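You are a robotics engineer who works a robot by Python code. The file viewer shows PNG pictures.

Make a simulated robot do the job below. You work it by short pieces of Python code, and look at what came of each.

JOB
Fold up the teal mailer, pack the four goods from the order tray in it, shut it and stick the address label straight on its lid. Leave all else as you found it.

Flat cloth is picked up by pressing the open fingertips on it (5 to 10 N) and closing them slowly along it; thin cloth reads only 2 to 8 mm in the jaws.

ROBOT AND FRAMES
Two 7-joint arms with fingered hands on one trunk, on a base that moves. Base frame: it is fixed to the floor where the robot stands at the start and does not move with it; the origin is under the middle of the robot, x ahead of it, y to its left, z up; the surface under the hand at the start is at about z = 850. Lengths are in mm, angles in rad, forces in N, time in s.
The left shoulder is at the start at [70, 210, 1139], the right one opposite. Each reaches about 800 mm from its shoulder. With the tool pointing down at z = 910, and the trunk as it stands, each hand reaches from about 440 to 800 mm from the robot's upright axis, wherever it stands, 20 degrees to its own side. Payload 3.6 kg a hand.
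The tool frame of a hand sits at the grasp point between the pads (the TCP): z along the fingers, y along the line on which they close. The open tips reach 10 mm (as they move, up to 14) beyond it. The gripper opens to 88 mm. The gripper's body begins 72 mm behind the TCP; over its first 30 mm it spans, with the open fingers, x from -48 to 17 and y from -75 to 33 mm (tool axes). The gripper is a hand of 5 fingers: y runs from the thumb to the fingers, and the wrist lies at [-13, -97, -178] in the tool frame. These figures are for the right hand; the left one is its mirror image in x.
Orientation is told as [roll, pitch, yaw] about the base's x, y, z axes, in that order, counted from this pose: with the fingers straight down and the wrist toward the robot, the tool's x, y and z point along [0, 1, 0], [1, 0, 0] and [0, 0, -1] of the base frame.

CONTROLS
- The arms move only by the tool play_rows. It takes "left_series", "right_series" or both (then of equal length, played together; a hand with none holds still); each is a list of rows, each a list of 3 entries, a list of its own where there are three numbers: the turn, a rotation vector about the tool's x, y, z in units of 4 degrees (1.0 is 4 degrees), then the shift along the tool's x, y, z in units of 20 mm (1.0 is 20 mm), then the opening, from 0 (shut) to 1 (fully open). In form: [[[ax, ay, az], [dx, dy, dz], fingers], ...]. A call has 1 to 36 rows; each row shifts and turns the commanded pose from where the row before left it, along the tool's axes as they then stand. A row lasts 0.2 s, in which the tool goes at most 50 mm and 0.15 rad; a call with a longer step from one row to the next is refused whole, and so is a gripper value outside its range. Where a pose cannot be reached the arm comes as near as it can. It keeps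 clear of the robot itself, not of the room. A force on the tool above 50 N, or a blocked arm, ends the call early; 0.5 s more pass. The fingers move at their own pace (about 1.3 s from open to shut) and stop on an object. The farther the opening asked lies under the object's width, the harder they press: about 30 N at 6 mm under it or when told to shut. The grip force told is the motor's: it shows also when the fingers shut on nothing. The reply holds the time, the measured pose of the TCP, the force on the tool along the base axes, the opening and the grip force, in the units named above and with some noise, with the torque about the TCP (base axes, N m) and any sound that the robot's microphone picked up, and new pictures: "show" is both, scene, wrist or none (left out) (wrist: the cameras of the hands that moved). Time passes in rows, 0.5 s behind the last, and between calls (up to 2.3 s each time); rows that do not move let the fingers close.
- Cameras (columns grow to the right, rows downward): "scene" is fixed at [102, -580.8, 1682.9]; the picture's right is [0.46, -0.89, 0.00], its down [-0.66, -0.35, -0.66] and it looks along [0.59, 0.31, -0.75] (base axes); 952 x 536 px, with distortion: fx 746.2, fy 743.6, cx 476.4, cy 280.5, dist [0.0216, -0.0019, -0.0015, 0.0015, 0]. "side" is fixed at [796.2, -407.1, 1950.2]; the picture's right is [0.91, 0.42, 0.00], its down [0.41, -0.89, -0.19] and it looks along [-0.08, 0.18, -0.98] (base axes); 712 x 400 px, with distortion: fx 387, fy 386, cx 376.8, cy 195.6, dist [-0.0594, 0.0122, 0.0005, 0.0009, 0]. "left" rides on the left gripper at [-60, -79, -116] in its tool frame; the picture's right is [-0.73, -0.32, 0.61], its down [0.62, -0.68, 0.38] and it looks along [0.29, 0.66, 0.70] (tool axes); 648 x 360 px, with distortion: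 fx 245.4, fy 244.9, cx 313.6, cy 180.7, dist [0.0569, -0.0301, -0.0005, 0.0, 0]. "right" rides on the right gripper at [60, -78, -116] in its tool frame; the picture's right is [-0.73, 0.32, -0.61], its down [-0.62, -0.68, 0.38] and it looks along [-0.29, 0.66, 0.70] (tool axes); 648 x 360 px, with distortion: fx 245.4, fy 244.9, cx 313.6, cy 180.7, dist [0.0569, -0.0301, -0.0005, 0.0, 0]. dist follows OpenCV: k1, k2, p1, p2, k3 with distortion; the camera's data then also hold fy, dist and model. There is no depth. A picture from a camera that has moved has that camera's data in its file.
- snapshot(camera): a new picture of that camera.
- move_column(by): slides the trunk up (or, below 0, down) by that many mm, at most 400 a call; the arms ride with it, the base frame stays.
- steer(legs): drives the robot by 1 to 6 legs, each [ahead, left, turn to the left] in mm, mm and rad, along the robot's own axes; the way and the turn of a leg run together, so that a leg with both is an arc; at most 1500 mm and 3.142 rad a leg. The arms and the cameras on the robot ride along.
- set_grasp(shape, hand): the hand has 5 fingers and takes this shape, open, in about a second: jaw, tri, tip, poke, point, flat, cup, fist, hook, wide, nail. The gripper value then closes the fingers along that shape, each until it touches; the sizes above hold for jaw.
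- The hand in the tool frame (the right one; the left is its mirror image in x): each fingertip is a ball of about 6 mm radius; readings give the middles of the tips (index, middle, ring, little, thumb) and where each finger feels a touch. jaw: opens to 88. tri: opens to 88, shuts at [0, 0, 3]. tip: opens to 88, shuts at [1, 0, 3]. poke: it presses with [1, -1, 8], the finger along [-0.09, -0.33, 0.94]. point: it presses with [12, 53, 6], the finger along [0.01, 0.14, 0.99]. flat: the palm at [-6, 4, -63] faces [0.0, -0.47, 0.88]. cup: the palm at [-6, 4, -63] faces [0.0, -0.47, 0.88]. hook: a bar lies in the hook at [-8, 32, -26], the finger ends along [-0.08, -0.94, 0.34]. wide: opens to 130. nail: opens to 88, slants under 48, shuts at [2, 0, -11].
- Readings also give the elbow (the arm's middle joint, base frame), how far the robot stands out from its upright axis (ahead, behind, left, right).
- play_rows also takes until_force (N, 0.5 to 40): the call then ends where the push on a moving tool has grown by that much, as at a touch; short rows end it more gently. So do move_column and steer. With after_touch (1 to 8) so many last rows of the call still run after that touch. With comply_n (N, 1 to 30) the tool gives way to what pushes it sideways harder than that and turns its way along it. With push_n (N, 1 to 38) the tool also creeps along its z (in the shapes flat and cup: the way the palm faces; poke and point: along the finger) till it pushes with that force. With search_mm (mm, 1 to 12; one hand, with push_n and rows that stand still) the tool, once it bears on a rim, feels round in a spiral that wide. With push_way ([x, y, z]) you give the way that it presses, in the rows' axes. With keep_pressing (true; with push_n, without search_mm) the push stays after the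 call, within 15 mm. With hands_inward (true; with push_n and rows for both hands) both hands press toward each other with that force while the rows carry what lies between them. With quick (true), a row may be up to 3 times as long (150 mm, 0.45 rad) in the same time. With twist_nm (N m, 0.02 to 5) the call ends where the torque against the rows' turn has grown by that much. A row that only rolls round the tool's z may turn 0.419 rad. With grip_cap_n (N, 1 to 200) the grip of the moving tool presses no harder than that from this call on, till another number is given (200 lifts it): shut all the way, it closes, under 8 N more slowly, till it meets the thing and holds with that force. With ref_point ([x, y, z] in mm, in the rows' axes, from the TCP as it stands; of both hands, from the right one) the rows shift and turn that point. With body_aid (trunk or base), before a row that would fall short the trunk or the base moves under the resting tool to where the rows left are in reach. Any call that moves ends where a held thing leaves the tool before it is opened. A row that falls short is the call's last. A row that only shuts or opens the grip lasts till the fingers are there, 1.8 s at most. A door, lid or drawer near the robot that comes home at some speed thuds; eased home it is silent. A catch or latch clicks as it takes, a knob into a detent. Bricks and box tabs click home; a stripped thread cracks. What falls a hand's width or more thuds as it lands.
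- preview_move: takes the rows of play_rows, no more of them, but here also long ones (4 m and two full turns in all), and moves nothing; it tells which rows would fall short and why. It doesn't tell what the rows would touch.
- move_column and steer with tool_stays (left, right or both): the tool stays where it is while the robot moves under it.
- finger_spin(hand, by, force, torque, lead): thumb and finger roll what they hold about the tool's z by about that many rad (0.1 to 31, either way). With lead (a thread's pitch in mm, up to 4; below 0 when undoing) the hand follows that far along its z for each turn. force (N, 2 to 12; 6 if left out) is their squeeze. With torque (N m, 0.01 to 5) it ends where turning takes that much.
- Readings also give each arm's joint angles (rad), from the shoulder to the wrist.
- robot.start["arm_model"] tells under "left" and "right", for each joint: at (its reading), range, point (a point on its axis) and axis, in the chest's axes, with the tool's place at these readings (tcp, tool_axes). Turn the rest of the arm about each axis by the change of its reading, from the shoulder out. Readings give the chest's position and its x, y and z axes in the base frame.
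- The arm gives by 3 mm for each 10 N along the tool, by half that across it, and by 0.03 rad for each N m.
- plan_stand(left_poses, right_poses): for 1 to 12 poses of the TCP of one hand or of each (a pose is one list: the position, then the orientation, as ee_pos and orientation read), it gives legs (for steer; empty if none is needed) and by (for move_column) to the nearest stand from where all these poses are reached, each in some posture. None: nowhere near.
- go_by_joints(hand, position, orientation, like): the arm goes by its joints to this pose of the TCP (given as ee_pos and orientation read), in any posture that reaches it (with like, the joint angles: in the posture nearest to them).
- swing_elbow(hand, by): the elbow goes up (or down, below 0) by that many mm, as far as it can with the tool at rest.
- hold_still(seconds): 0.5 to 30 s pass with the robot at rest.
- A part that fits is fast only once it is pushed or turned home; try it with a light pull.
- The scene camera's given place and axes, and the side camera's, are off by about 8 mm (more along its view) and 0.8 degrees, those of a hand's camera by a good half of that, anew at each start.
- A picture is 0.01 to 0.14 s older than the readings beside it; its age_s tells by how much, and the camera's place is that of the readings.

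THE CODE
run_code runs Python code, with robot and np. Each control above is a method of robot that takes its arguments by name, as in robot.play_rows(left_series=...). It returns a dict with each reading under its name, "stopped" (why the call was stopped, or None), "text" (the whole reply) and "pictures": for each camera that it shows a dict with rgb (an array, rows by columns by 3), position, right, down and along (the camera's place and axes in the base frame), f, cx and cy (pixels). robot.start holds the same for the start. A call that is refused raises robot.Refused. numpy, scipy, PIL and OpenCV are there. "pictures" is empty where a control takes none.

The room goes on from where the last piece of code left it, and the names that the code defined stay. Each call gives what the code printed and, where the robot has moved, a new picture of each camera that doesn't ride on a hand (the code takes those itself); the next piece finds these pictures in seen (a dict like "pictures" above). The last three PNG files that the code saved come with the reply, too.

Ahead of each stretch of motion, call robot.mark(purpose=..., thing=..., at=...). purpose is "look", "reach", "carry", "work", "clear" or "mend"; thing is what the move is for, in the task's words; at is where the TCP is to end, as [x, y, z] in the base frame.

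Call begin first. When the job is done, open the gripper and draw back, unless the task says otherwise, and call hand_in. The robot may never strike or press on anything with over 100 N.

Request:
begin()

```text
The code runs in /workdir/runs/start0.
time_s: 0.0
left_ee_pos: [577.2, 71.1, 1044.4]
left_orientation: [0.001, 0.0, 0.0]
left_force: [0.9, -0.1, 0.0]
left_ft_torque: [-0.02, 0.01, -0.02]
left_grip_width: 87.7
left_grasp_force: 0.2
left_shape: jaw
left_fingertips: [[-5.7, 49.3, 2.3], [9.2, 49.4, 2.6], [23.2, 50.2, -0.6], [36.2, 47.8, -15.9], [0.5, -49.7, 1.5]]
left_joint angles: [1.765, 0.538, -1.56, 1.716, 1.15, -1.412, 1.211]
left_elbow: [340.4, 341.3, 1193.2]
right_ee_pos: [392.6, -356.3, 1145.0]
right_orientation: [0.004, 0.0, -0.001]
right_force: [-0.2, -0.2, 0.1]
right_ft_torque: [0.0, 0.01, -0.03]
right_grip_width: 87.6
right_grasp_force: 0.1
right_shape: jaw
right_fingertips: [[4.9, 50.2, 2.4], [-9.2, 49.7, 3.3], [-23.4, 50.5, -0.1], [-36.1, 47.9, -16.5], [-0.1, -50.0, 0.8]]
right_joint angles: [0.501, 2.044, -0.08, 2.173, 1.852, -1.124, 0.553]
right_elbow: [31.3, -483.9, 1274.3]
trunk travel left (down, up): [-675.0, 265.0]
robot x, y, heading: [-0.4, -1.5, 0.001]
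stands out: [641.0, 267.0, 402.0, 563.0]
chest position: [3.3, -0.9, 1139.9]
chest axes: [[1.0, 0.0, -0.0022], [0.0, 1.0, 0.0009], [0.0022, -0.0009, 1.0]]
at 0 s; pictures: scene, side
```

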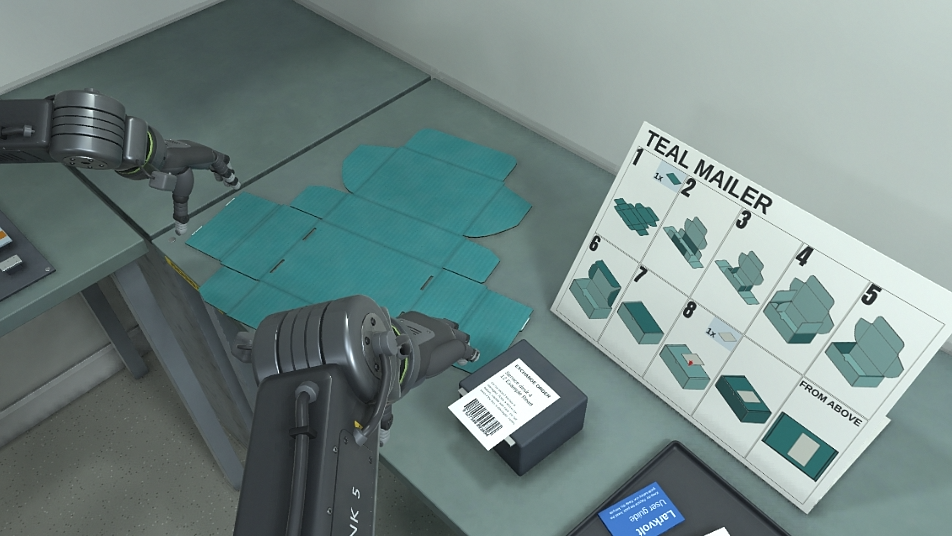

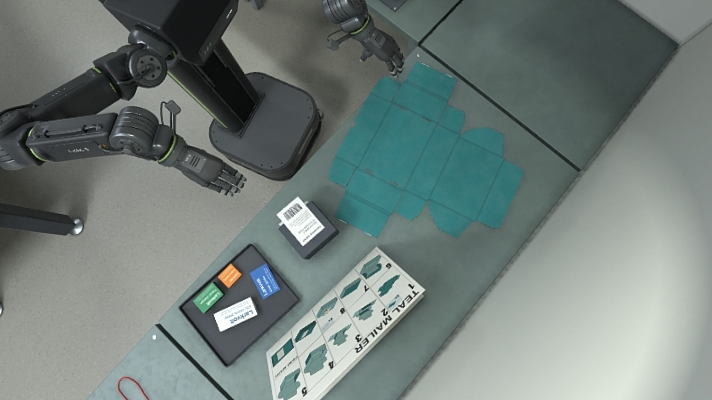

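```python
import numpy as np, cv2
from PIL import Image
print(robot.start.keys())
print(robot.start['text'] if 'text' in robot.start else '')
P=robot.start['pictures']
for k,v in P.items():
    print(k,{a:b for a,b in v.items() if a!='rgb'}, v['rgb'].shape)
print(robot.start['arm_model'])
def crop(img,x0,y0,x1,y1,s,name):
    c=img[y0:y1,x0:x1]
    c=cv2.resize(c,None,fx=s,fy=s,interpolation=cv2.INTER_CUBIC)
    Image.fromarray(c).save(name)
crop(P['scene']['rgb'],540,110,952,520,3,'card.png')
crop(P['scene']['rgb'],170,110,560,400,3.5,'blank.png')
crop(P['side']['rgb'],160,40,540,400,3.5,'side.png')
```

```text
dict_keys(['stopped', 'text', 'time_s', 'left_ee_pos', 'left_orientation', 'left_force', 'left_ft_torque', 'left_grip_width', 'left_grasp_force', 'left_shape', 'left_fingertips', 'left_joint angles', 'left_elbow', 'right_ee_pos', 'right_orientation', 'right_force', 'right_ft_torque', 'right_grip_width', 'right_grasp_force', 'right_shape', 'right_fingertips', 'right_joint angles', 'right_elbow', 'trunk travel left (down, up)', 'robot x, y, heading', 'stands out', 'chest position', 'chest axes', 'pictures', 'arm_model'])
time_s: 0.0
left_ee_pos: [577.2, 71.1, 1044.4]
left_orientation: [0.001, 0.0, 0.0]
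left_force: [0.9, -0.1, 0.0]
left_ft_torque: [-0.02, 0.01, -0.02]
left_grip_width: 87.7
left_grasp_force: 0.2
left_shape: jaw
left_fingertips: [[-5.7, 49.3, 2.3], [9.2, 49.4, 2.6], [23.2, 50.2, -0.6], [36.2, 47.8, -15.9], [0.5, -49.7, 1.5]]
left_joint angles: [1.765, 0.538, -1.56, 1.716, 1.15, -1.412, 1.211]
left_elbow: [340.4, 341.3, 1193.2]
right_ee_pos: [392.6, -356.3, 1145.0]
right_orientation: [0.004, 0.0, -0.001]
right_force: [-0.2, -0.2, 0.1]
right_ft_torque: [0.0, 0.01, -0.03]
right_grip_width: 87.6
right_grasp_force: 0.1
right_shape: jaw
right_fingertips: [[4.9, 50.2, 2.4], [-9.2, 49.7, 3.3], [-23.4, 50.5, -0.1], [-36.1, 47.9, -16.5], [-0.1, -50.0, 0.8]]
right_joint angles: [0.501, 2.044, -0.08, 2.173, 1.852, -1.124, 0.553]
right_elbow: [31.3, -483.9, 1274.3]
trunk travel left (down, up): [-675.0, 265.0]
robot x, y, heading: [-0.4, -1.5, 0.001]
stands out: [641.0, 267.0, 402.0, 563.0]
chest position: [3.3, -0.9, 1139.9]
chest axes: [[1.0, 0.0, -0.0022], [0.0, 1.0, 0.0009], [0.0022, -0.0009, 1.0]]
scene {'position': array([ 102. , -580.8, 1682.9]), 'right': array([ 0.4624, -0.8867,  0.    ]), 'down': array([-0.6644, -0.3465, -0.6622]), 'along': array([ 0.5871,  0.3062, -0.7494]), 'f': 746.2, 'cx': 476.4, 'cy': 280.5, 'fy': 743.6, 'dist': array([ 0.0216, -0.0019, -0.0015,  0.0015,  0.    ]), 'model': 'radial', 'age_s': 0.067} (536, 952, 3)
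right {'position': array([ 314.8, -298.7, 1262.3]), 'right': array([ 0.3234, -0.7257,  0.6072]), 'down': array([-0.681 , -0.6241, -0.3831]), 'along': array([ 0.657 , -0.2895, -0.6961]), 'f': 245.4, 'cx': 313.6, 'cy': 180.7, 'fy': 244.9, 'dist': array([ 0.0569, -0.0301, -0.0005,  0.    ,  0.    ]), 'model': 'radial', 'age_s': 0.034} (360, 648, 3)
left {'position': array([ 499.5,   12. , 1160.6]), 'right': array([-0.3227, -0.726 , -0.6073]), 'down': array([-0.6822,  0.6232, -0.3826]), 'along': array([ 0.6562,  0.2908, -0.6964]), 'f': 245.4, 'cx': 313.6, 'cy': 180.7, 'fy': 244.9, 'dist': array([ 0.0569, -0.0301, -0.0005,  0.    ,  0.    ]), 'model': 'radial', 'age_s': 0.028} (360, 648, 3)
side {'position': array([ 796.2, -407.1, 1950.2]), 'right': array([0.9069, 0.4214, 0.    ]), 'down': array([ 0.4134, -0.8897, -0.1936]), 'along': array([-0.0816,  0.1756, -0.9811]), 'f': 387.0, 'cx': 376.8, 'cy': 195.6, 'fy': 386.0, 'dist': array([-0.0594,  0.0122,  0.0005,  0.0009,  0.    ]), 'model': 'radial', 'age_s': 0.104} (400, 712, 3)
{'left': {'at': [1.76523, 0.53739, -1.5605, 1.71618, 1.1507, -1.41232, 1.21073], 'range': [[-1.15192, 2.96706], [-0.40143, 2.56563], [-2.56563, 2.56563], [0.03491, 2.51327], [-2.86234, 2.86234], [-1.41372, 1.41372], [-3.00197, 3.00197]], 'point': [[67.5, 143.4, 0.2], [67.5, 211.4, 0.1], [145.0, 258.5, 15.5], [340.5, 343.4, 54.7], [401.6, 268.5, 67.9], [475.4, 85.5, 84.8], [508.6, 85.4, 41.0]], 'axis': [[0.0, -1.0, 0.0009], [-0.1954, 0.0009, 0.9807], [-0.8425, -0.512, -0.1674], [0.2005, -0.0097, -0.9796], [-0.3727, 0.924, -0.0854], [-0.7455, -0.3529, -0.5654], [-0.6045, 0.0007, 0.7966]], 'slides': [False, False, False, False, False, False, False], 'tcp': [572.8, 72.7, -92.6], 'tool_axes': [[-0.0001, 1.0, -0.0009], [1.0, 0.0001, 0.0033], [0.0033, -0.0009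, -1.0]]}, 'right': {'at': [0.50108, 2.04396, -0.07959, 2.17206, 1.85145, -1.12364, 0.55362], 'range': [[-1.15192, 2.96706], [-0.40143, 2.56563], [-2.56563, 2.56563], [0.03491, 2.51327], [-2.86234, 2.86234], [-1.41372, 1.41372], [-3.00197, 3.00197]], 'point': [[67.5, -141.3, 0.4], [67.5, -209.2, 0.5], [47.2, -291.1, 37.3], [26.4, -483.2, 135.4], [117.4, -461.0, 163.0], [290.2, -367.2, 186.6], [323.5, -367.2, 142.8]], 'axis': [[0.0, -1.0, 0.0009], [-0.8759, -0.0005, -0.4824], [-0.2198, -0.8898, 0.4], [-0.3584, 0.455, 0.8152], [0.8725, 0.4738, 0.1192], [0.4183, -0.8505, 0.3189], [0.605, -0.001, -0.7963]], 'slides': [False, False, False, False, False, False, False], 'tcp': [387.8, -354.8, 9.1], 'tool_axes': [[0.0005, 1.0, -0.0009], [1.0, -0.0005, 0.0039], [0.0039, -0.0009, -1.0]]}}
at 0 s; pictures: card.png, blank.png, side.png
```

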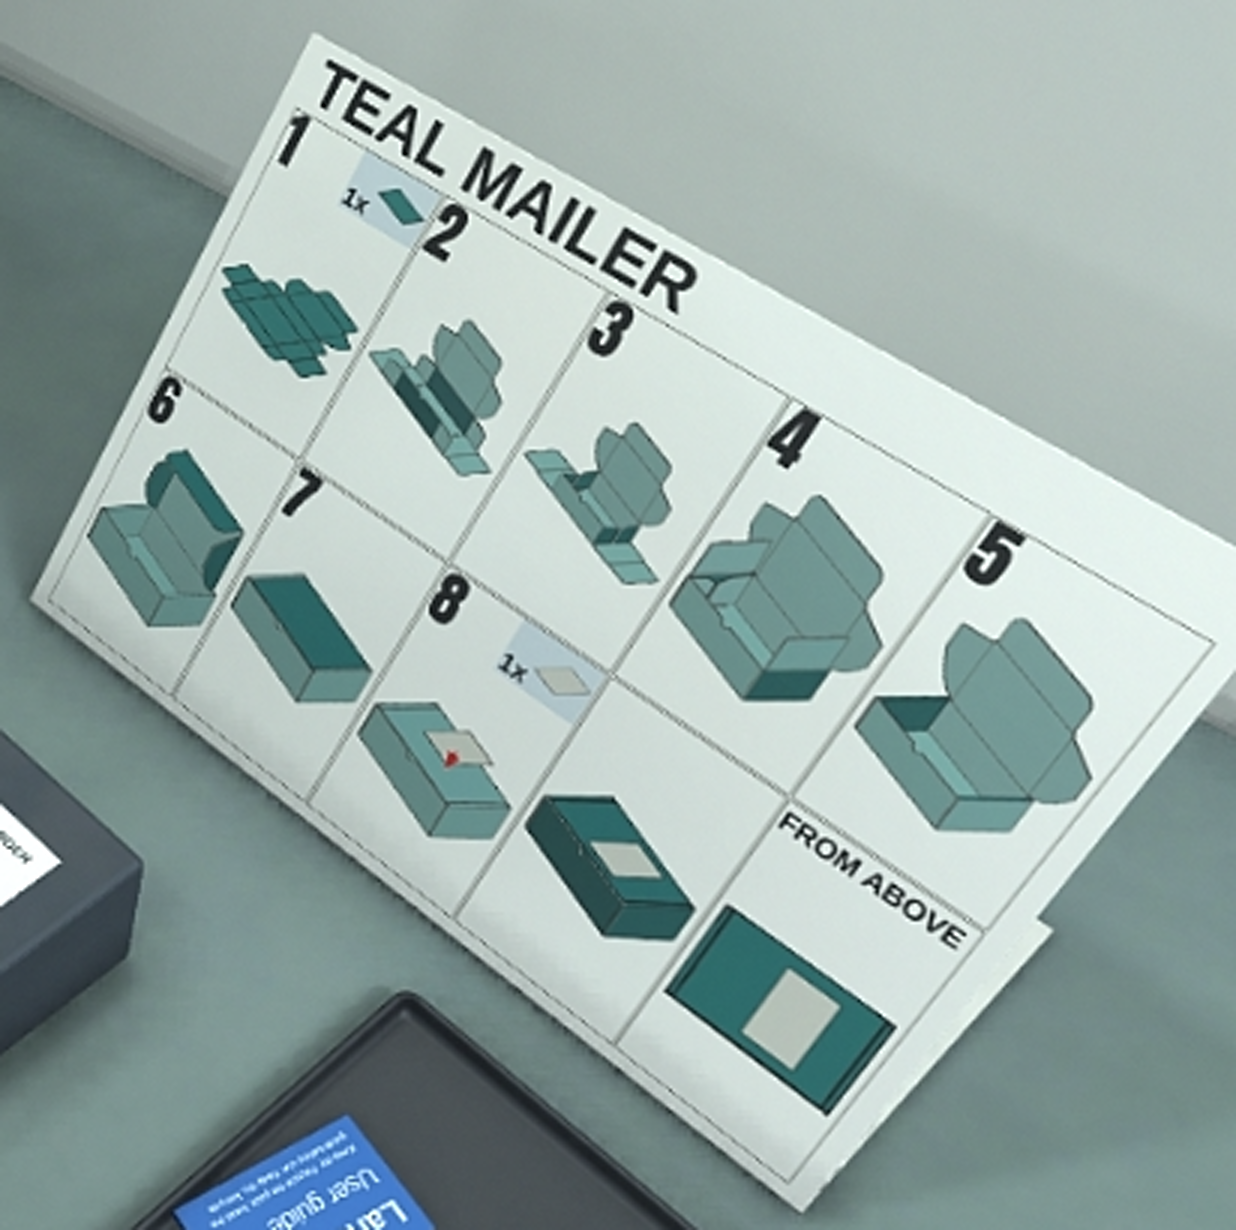

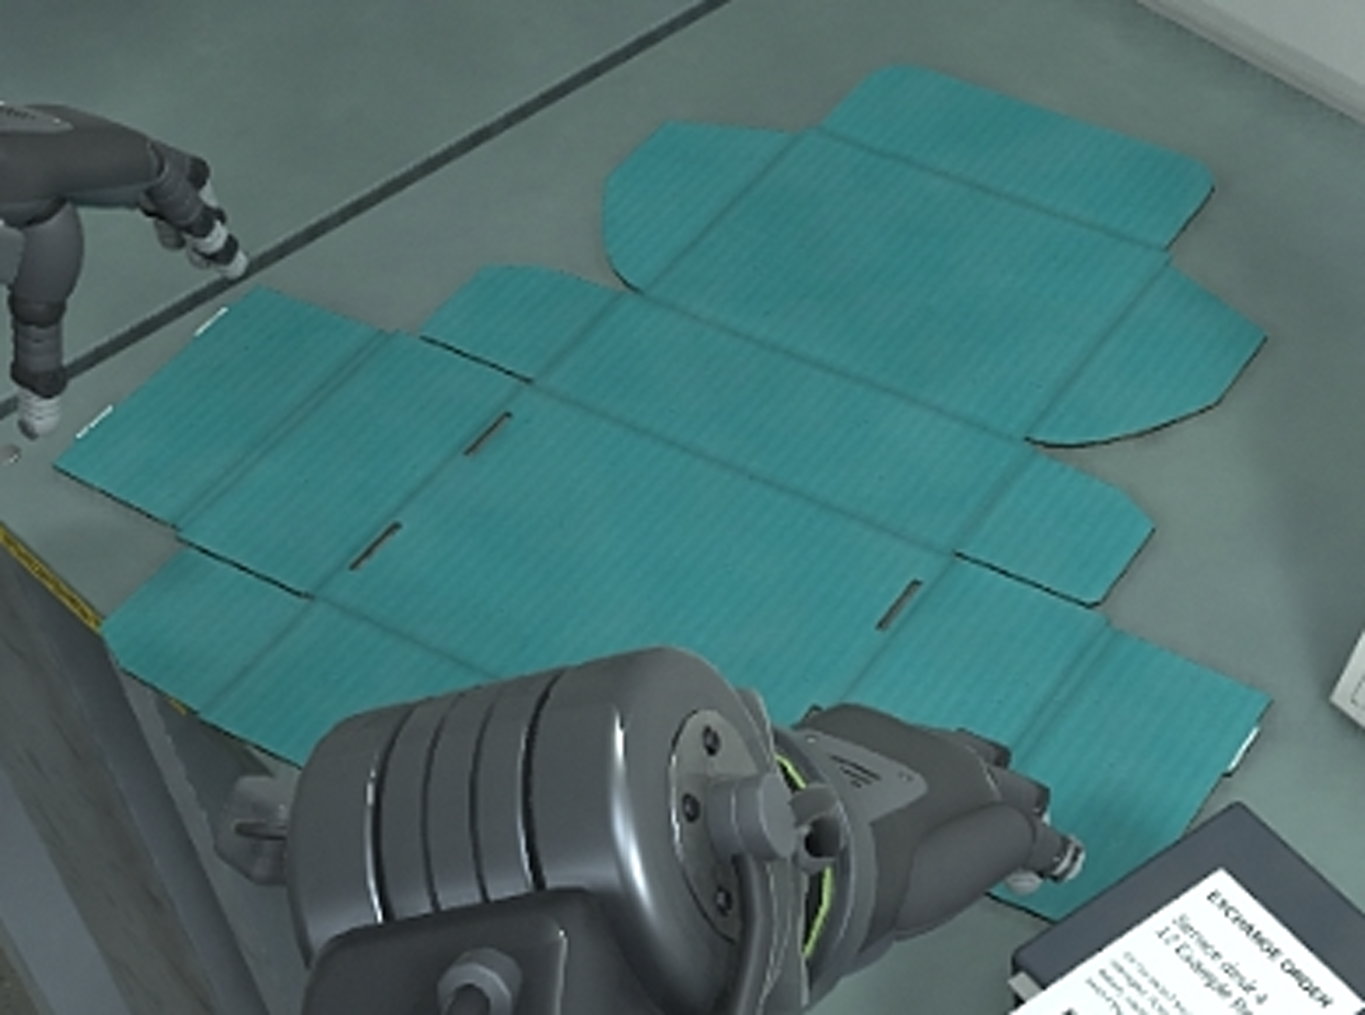

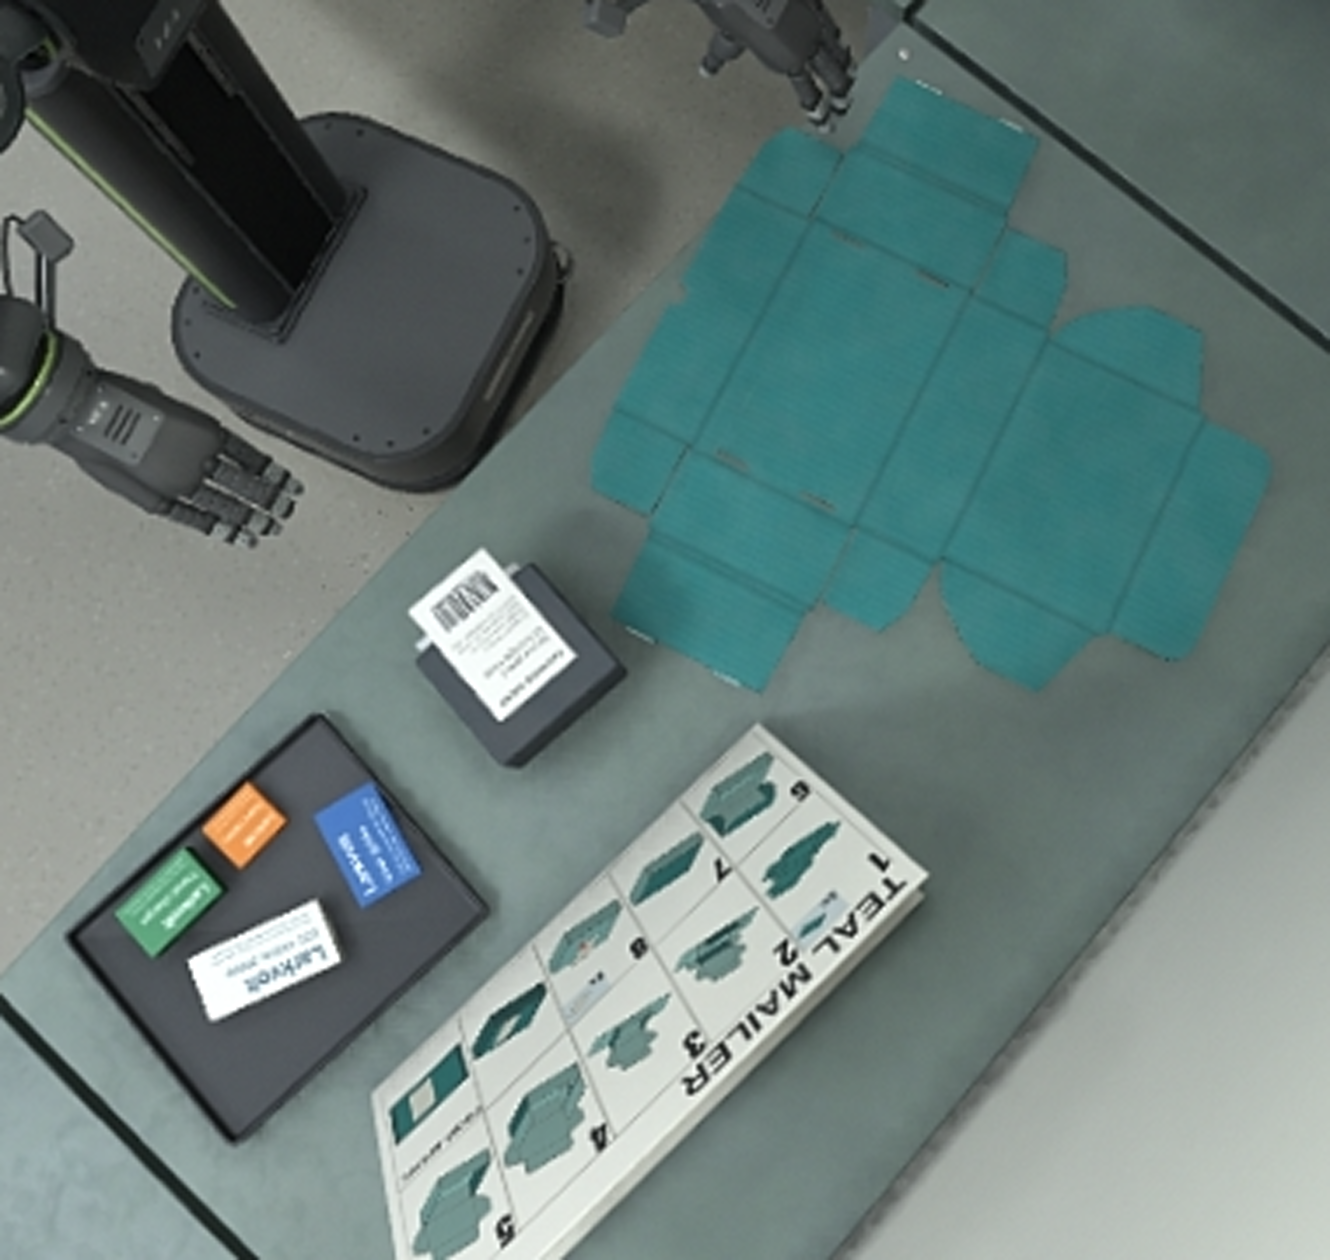

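```python
def K(c): return np.array([[c['f'],0,c['cx']],[0,c.get('fy',c['f']),c['cy']],[0,0,1]])
def Rc(c): return np.array([c['right'],c['down'],c['along']],float)
def ray(c,u,v):
    p=cv2.undistortPoints(np.array([[[u,v]]],float),K(c),np.array(c['dist'],float))[0,0]
    d=Rc(c).T@np.array([p[0],p[1],1]); return d/np.linalg.norm(d)
def onz(c,u,v,z):
    d=ray(c,u,v); o=np.array(c['position'],float); return o+d*(z-o[2])/d[2]
def proj(c,X):
    X=np.atleast_2d(np.array(X,float)); Y=(X-np.array(c['position']))@Rc(c).T
    x=Y[:,0]/Y[:,2]; y=Y[:,1]/Y[:,2]; k1,k2,p1,p2,k3=c['dist']; r=x*x+y*y
    g=1+k1*r+k2*r*r+k3*r**3
    xd=x*g+2*p1*x*y+p2*(r+2*x*x); yd=y*g+p1*(r+2*y*y)+2*p2*x*y
    o=np.c_[xd*c['f']+c['cx'],yd*c.get('fy',c['f'])+c['cy']]
    o[(Y[:,2]<=0)|(r>2.6)]=-1e4
    return o
def tri(obs):
    A=np.zeros((3,3));b=np.zeros(3)
    for c,u,v in obs:
        d=ray(c,u,v);M=np.eye(3)-np.outer(d,d);A+=M;b+=M@np.array(c['position'])
    X=np.linalg.solve(A,b)
    return X,[np.round(proj(c,X)[0]-[u,v],1) for c,u,v in obs]
def ortho(c,x0,x1,y0,y1,z,s,name=None,grid=50):
    # up = +x, left = +y
    xs=np.arange(x1,x0,-1/s); ys=np.arange(y1,y0,-1/s)
    YY,XX=np.meshgrid(ys,xs)
    uv=proj(c,np.c_[XX.ravel(),YY.ravel(),np.full(XX.size,z)])
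    im=cv2.remap(c['rgb'],uv[:,0].reshape(XX.shape).astype('f4'),uv[:,1].reshape(XX.shape).astype('f4'),cv2.INTER_CUBIC)
    im=np.ascontiguousarray(im)
    if grid:
        for x in np.arange(np.ceil(x0/grid)*grid,x1,grid):
            r=int((x1-x)*s); cv2.putText(im,str(int(x)),(2,r-2),0,0.4,(255,255,0),1)
            for y in np.arange(np.ceil(y0/grid)*grid,y1,grid):
                cv2.drawMarker(im,(int((y1-y)*s),r),(255,255,0),cv2.MARKER_CROSS,7,1)
        for y in np.arange(np.ceil(y0/grid)*grid,y1,grid):
            cv2.putText(im,str(int(y)),(int((y1-y)*s),12),0,0.4,(255,255,0),1)
    if name: Image.fromarray(im).save(name)
    return im
ortho(P['scene'],400,1200,-550,350,850,1.4,'o_scene.png')
ortho(P['side'],400,1200,-550,350,850,1.4,'o_side.png')
Image.fromarray(np.vstack([cv2.resize(P[k]['rgb'],None,fx=2,fy=2,interpolation=cv2.INTER_CUBIC) for k in('left','right')])).save('w.png')
```

```text
at 0 s; pictures: o_scene.png, o_side.png, w.png
```

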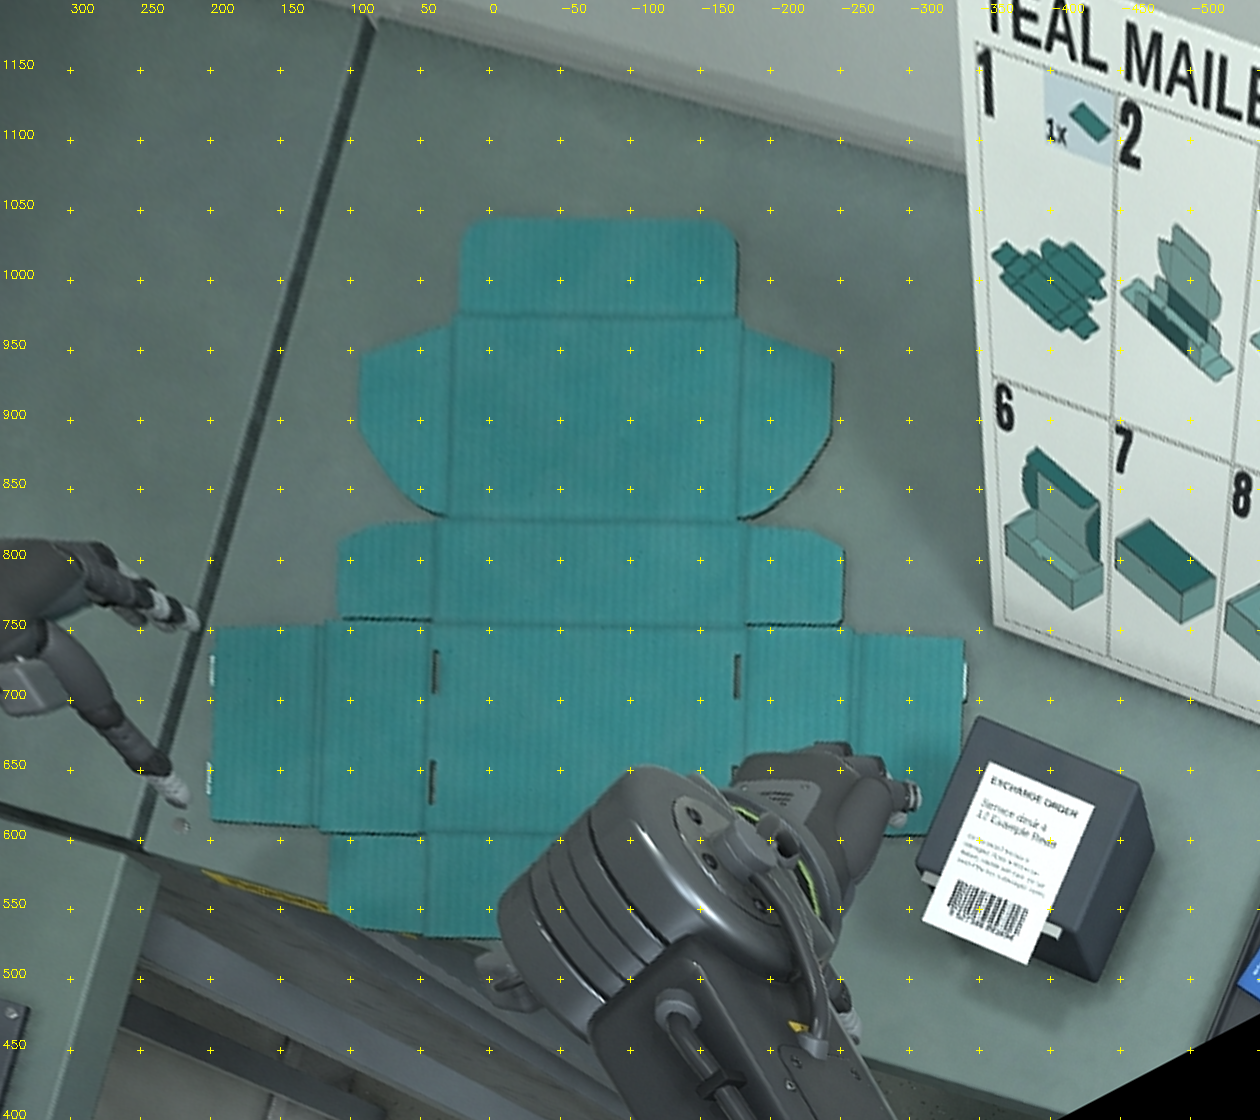

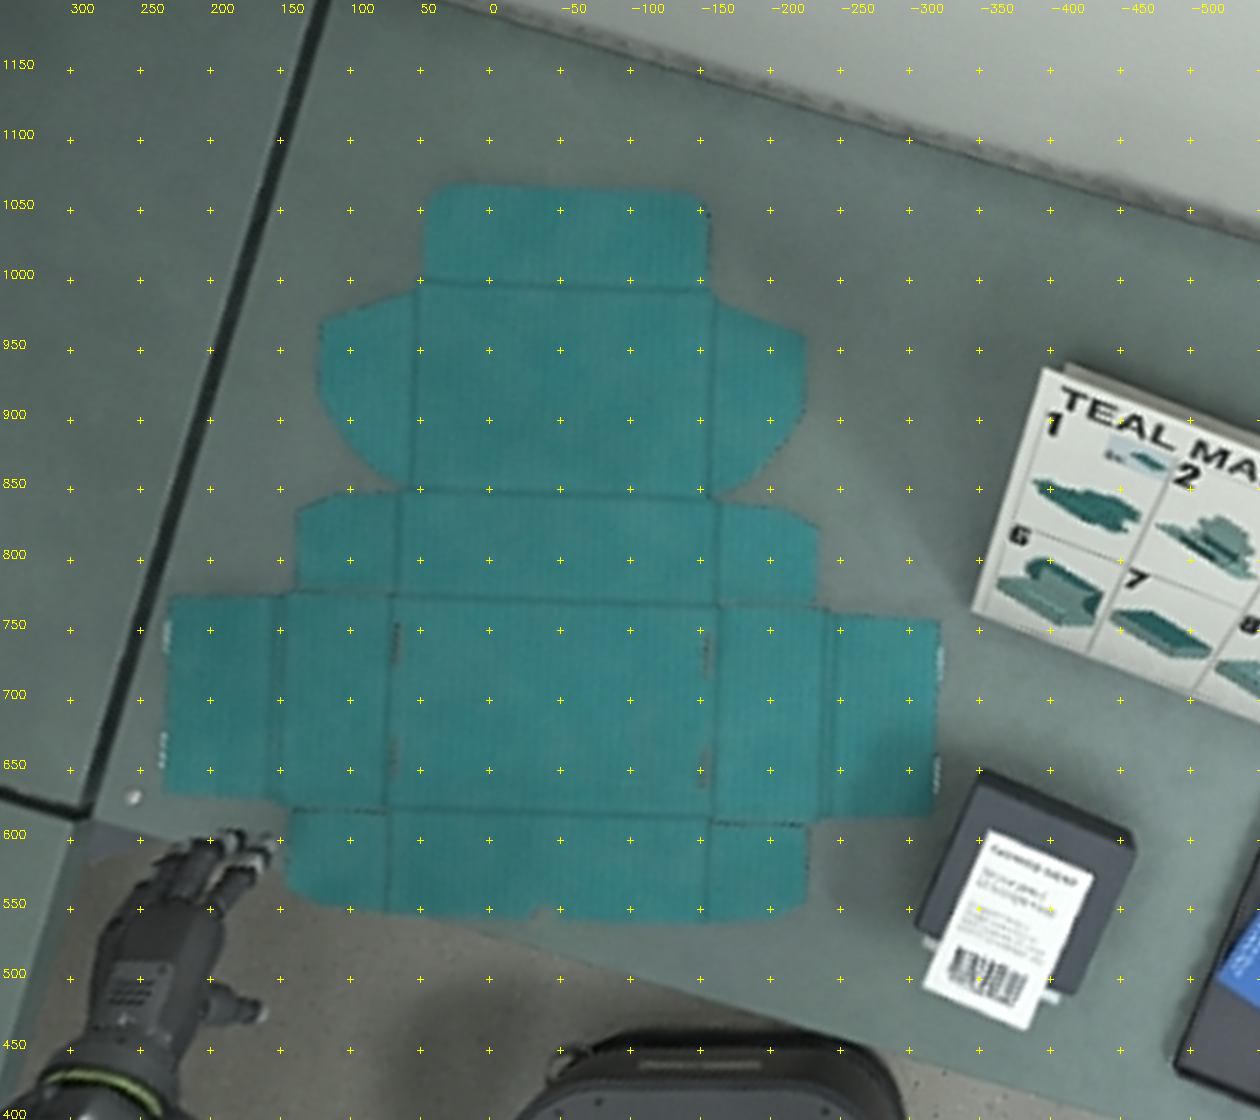

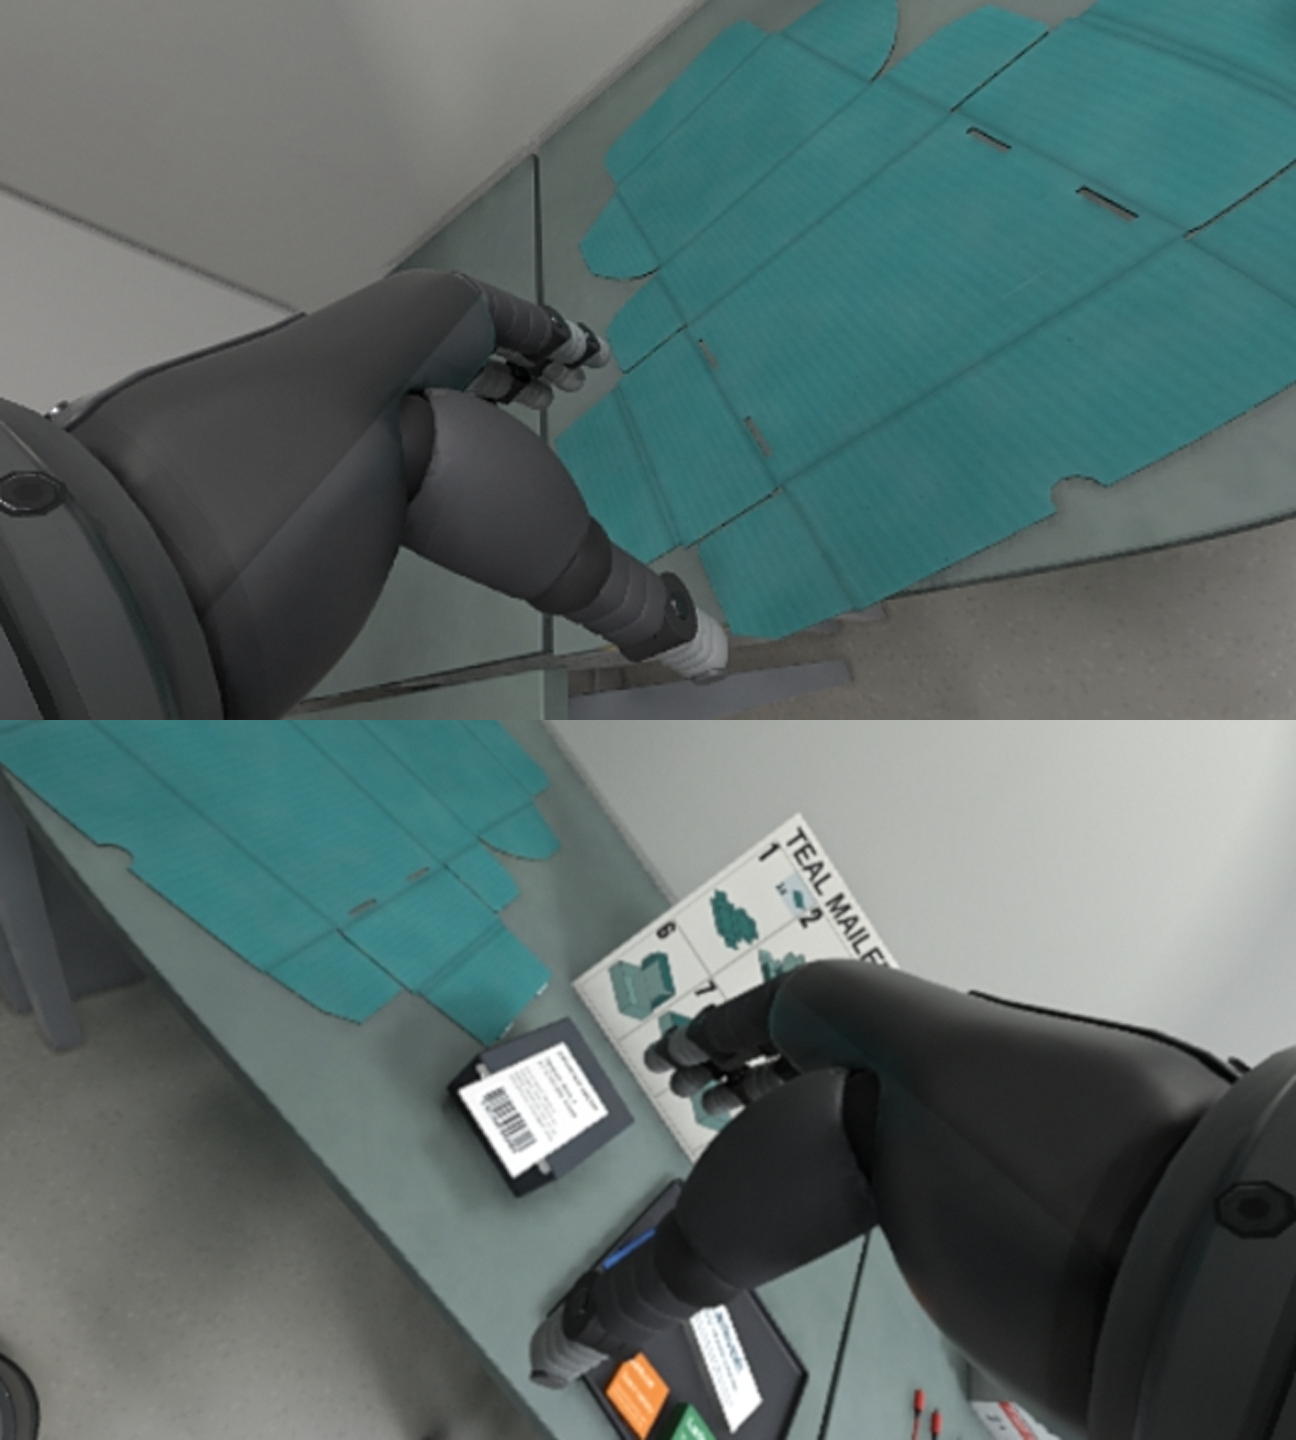

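```python
def avg(cam,n=6):
    ims=[];c=None
    for i in range(n):
        r=robot.snapshot(camera=cam); c=r['pictures'][cam]; ims.append(c['rgb'].astype('f4'))
    c=dict(c); c['rgb']=np.clip(np.mean(ims,0)+.5,0,255).astype('u1'); return c
S0={k:avg(k,4) for k in('scene','side','left','right')}
src=np.float32([[540+297/3,110+108/3],[540+1214/3,110+643/3],[540+795/3,110+1182/3],[540+48/3,110+600/3]])
dst=np.float32([[20,100],[1780,100],[1780,1000],[20,1000]])
H=cv2.getPerspectiveTransform(src,dst)
w=cv2.warpPerspective(S0['scene']['rgb'],H,(1800,1020),flags=cv2.INTER_LANCZOS4)
Image.fromarray(w).save('card.png')
ortho(S0['left'],480,1100,-380,260,852,2,'o_l.png')
ortho(S0['right'],380,1000,-750,150,852,1.6,'o_r.png')
```

```text
at 0 s; pictures: card.png, o_l.png, o_r.png
```

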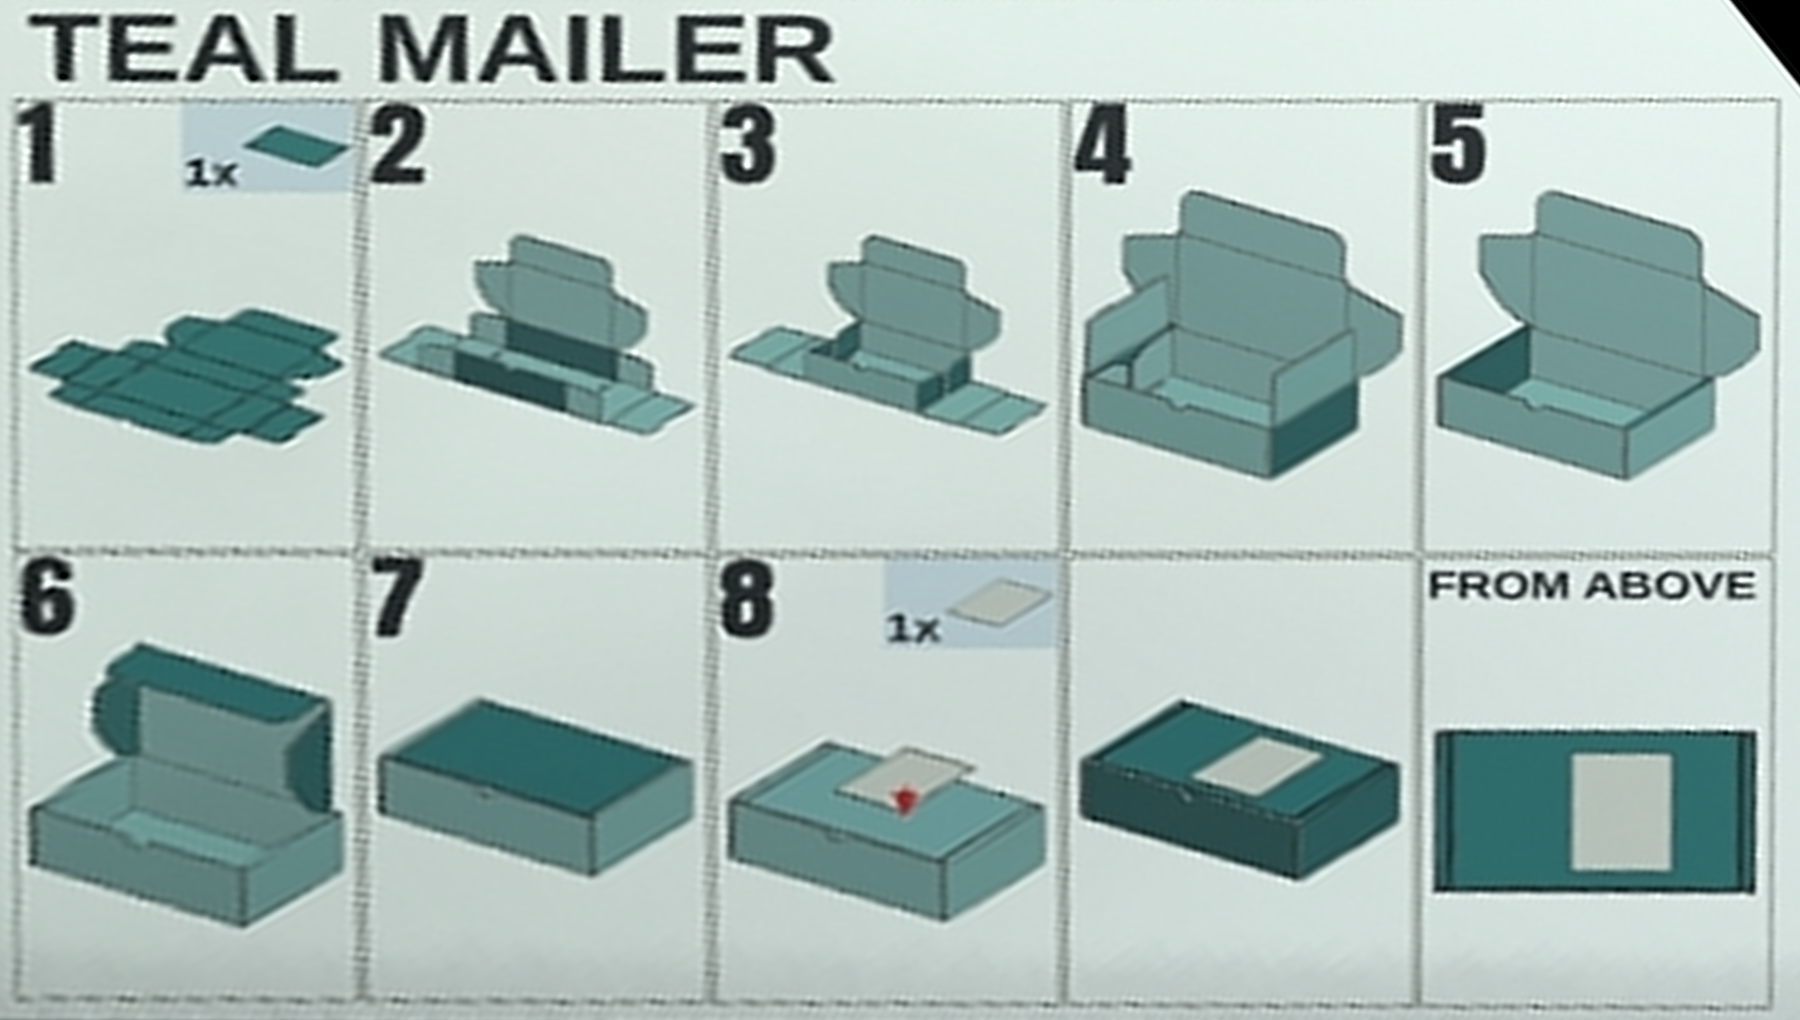

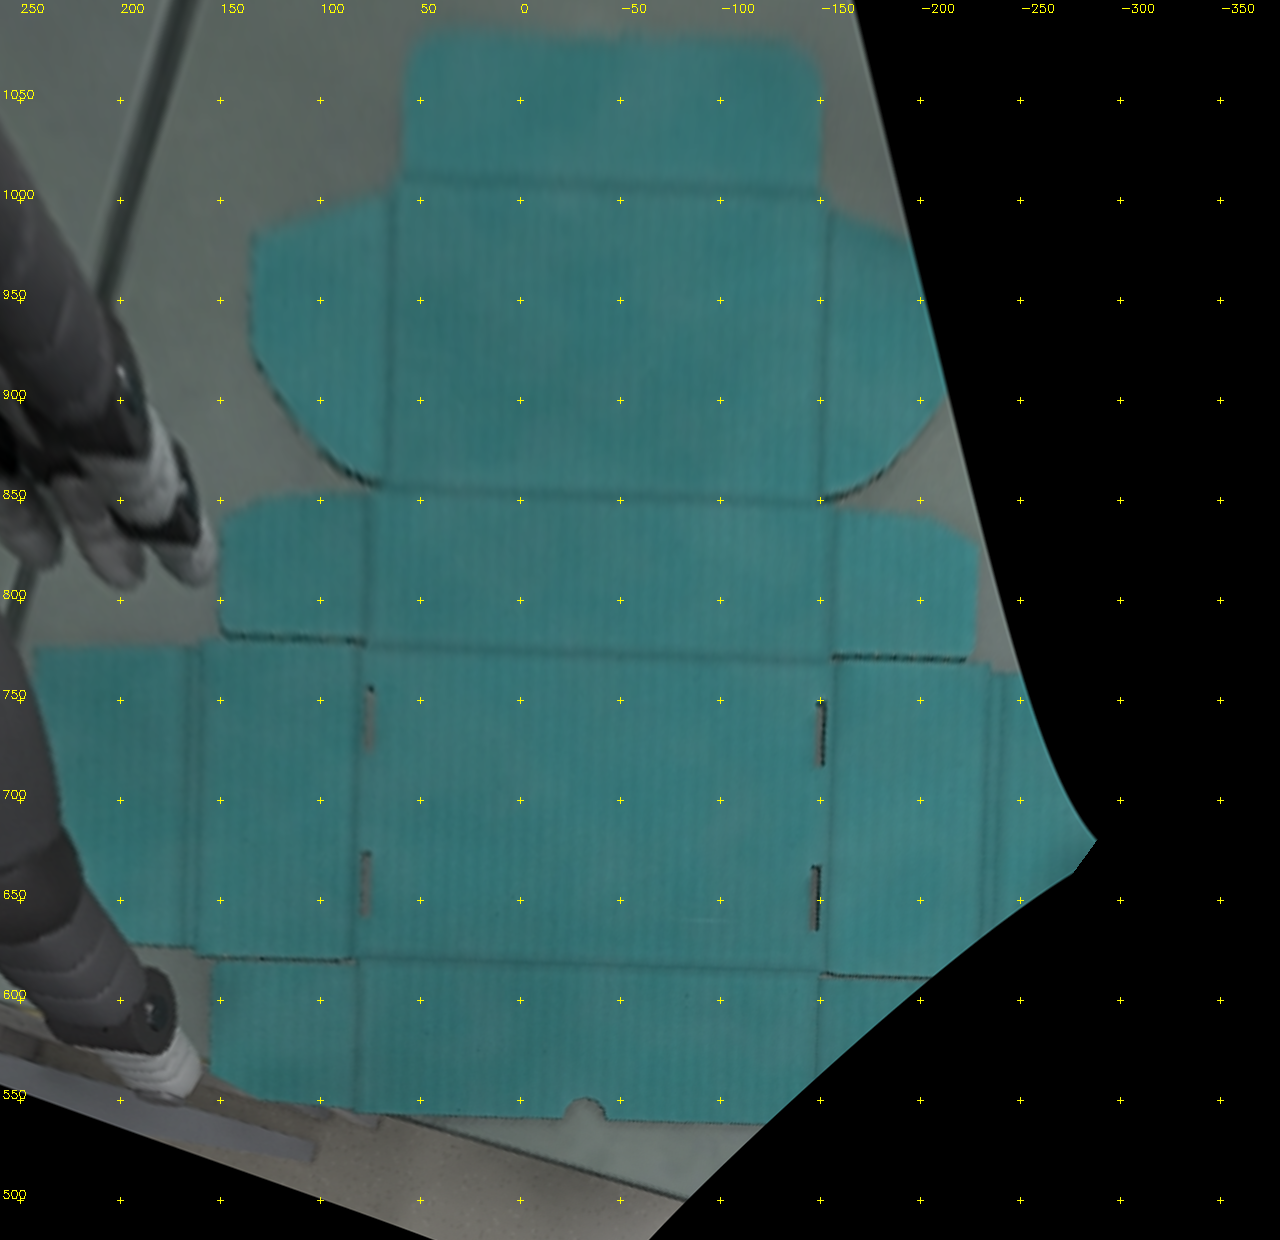

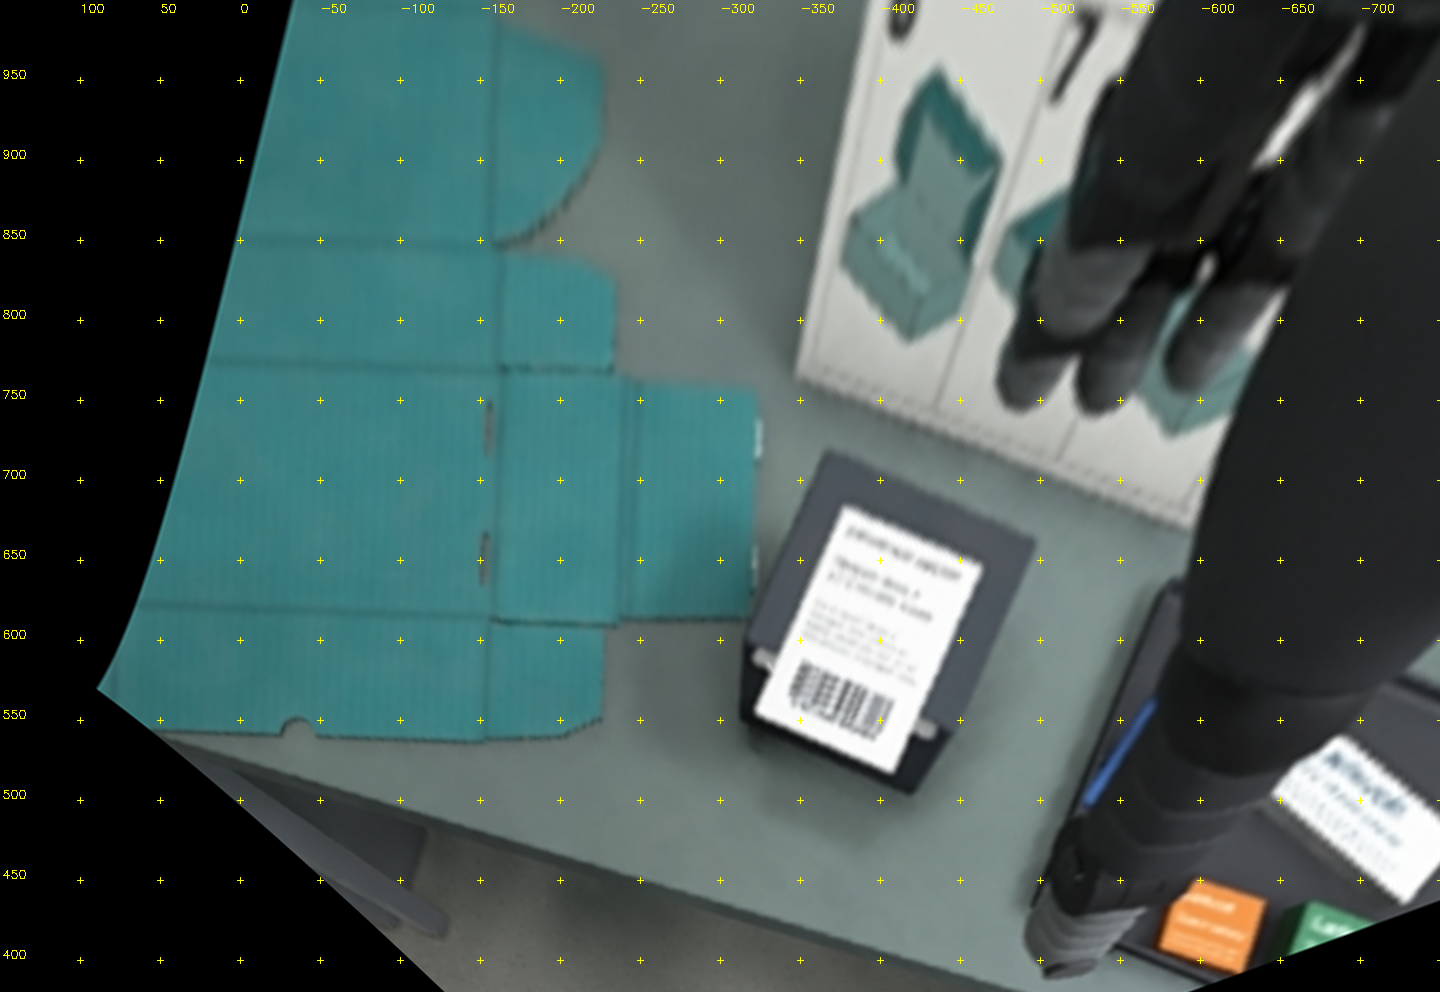

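```python
from scipy.spatial.transform import Rotation as Rot
from scipy.optimize import least_squares
from scipy.ndimage import map_coordinates, gaussian_filter1d
def o2p(cam,c,r,x1,y1,s,z): return proj(S0[cam],[x1-r/s,y1-c/s,z])[0]
# rough points: name -> blank coords (a,b)
M={'sLB':(41,108),'sLF':(-41,108),'sRB':(41,-108),'sRF':(-41,-108),'tL':(300,103),'tR':(300,-103),'hL':(151,105),'hR':(151,-105),'cLF':(-75,112),'cRF':(-75,-112),'oLB':(71,270),'oLF':(-71,270),'oRB':(71,-270),'oRF':(-71,-270)}
rough={'scene':((1200,350,1.4,850),{'sLB':(436,671),'sLF':(432,782),'sRB':(737,677),'tL':(455,314),'tR':(741,317),'hL':(447,516),'hR':(740,519),'cLF':(426,833),'oLB':(216,628),'oLF':(212,821),'oRB':(965,639)}),
'side':((1200,350,1.4,850),{'sLB':(397,644),'sLF':(393,757),'sRB':(707,654),'sRF':(704,767),'tL':(418,282),'tR':(714,291),'hL':(410,489),'hR':(712,498),'cLF':(387,809),'cRF':(711,820),'oLB':(170,597),'oLF':(165,792),'oRB':(940,621),'oRF':(933,817)}),
'left':((1100,260,2,852),{'sLB':(370,718),'sLF':(365,884),'sRB':(820,733),'sRF':(815,898),'tL':(397,178),'tR':(829,194),'hL':(385,487),'hR':(825,500),'cLF':(355,959),'cRF':(825,973),'oLB':(33,647)}),
'right':((1000,150,1.6,852),{'sRB':(489,427),'sRF':(485,558),'hR':(495,246),'cRF':(491,619),'oRB':(758,390)})}
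def adj(c,p):
    c=dict(c); R=Rot.from_rotvec(p[3:6]).as_matrix()@Rc(c)
    c['position']=np.array(c['position'])+Rc(c).T@p[:3]; c['right'],c['down'],c['along']=R; return c
cams=['scene','side','left','right']
SIG={'scene':[6,6,10]+[.010]*3,'side':[6,6,10]+[.010]*3,'left':[3,3,4]+[.006]*3,'right':[3,3,4]+[.006]*3}
def b2w(q,a,b,h=0):
    a=np.asarray(a,float);b=np.asarray(b,float)
    return np.stack([q[0]+a*np.cos(q[2])-b*np.sin(q[2]),q[1]+a*np.sin(q[2])+b*np.cos(q[2]),q[3]+h+0*a],-1)
def res0(x):
    r=[]
    for i,k in enumerate(cams):
        c=adj(S0[k],x[6*i:6*i+6]); r+=list(x[6*i:6*i+6]/SIG[k])
        for n,(u,v) in rough[k][1].items():
            r+=list((proj(c,b2w(x[24:28],M[n][0]*x[28],M[n][1]*x[28]))[0]-o2p(k,u,v,*rough[k][0]))/1.0)
    r.append((x[27]-852)/5)
    return np.array(r)
x=np.r_[np.zeros(24),695,-35,-.03,852,1]
s=least_squares(res0,x,x_scale='jac'); x0=s.x
np.set_printoptions(precision=3,suppress=True,linewidth=150)
print(x0[:24].reshape(4,6),x0[24:],np.sqrt(np.mean(s.fun**2)))
def orthoB(c,q,a0,a1,b0,b1,s,h=0,name=None,grid=0):
    A,B=np.meshgrid(np.arange(a1,a0,-1/s),np.arange(b1,b0,-1/s),indexing='ij')
    uv=proj(c,b2w(q,A.ravel(),B.ravel(),h))
    im=np.ascontiguousarray(cv2.remap(c['rgb'],uv[:,0].reshape(A.shape).astype('f4'),uv[:,1].reshape(A.shape).astype('f4'),cv2.INTER_CUBIC))
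    if grid:
        for a in np.arange(np.ceil(a0/grid)*grid,a1,grid):
            r=int(round((a1-a)*s)); cv2.putText(im,str(int(a)),(2,r-2),0,0.4,(255,255,0),1)
            for b in np.arange(np.ceil(b0/grid)*grid,b1,grid): cv2.drawMarker(im,(int(round((b1-b)*s)),r),(255,255,0),cv2.MARKER_CROSS,5,1)
        for b in np.arange(np.ceil(b0/grid)*grid,b1,grid): cv2.putText(im,str(int(b)),(int((b1-b)*s),12),0,0.4,(255,255,0),1)
    if name: Image.fromarray(im).save(name)
    return im
for i,k in enumerate(cams[:3]):
    orthoB(adj(S0[k],x0[6*i:6*i+6]),x0[24:28],-170,390,-290,290,2.4,name=f'b_{k}.png',grid=25)
```

```text
[[ -4.868  -3.943  -8.288  -0.014   0.008  -0.009]
 [ -0.038  -2.65  -11.011  -0.001  -0.      0.002]
 [  4.402  -1.213   3.068  -0.002  -0.001   0.   ]
 [ -1.11   -1.301  -1.404  -0.005   0.003   0.002]] [693.3   -39.992  -0.031 854.011   1.023] 0.6771195984252607
at 0 s; pictures: b_scene.png, b_side.png, b_left.png
```

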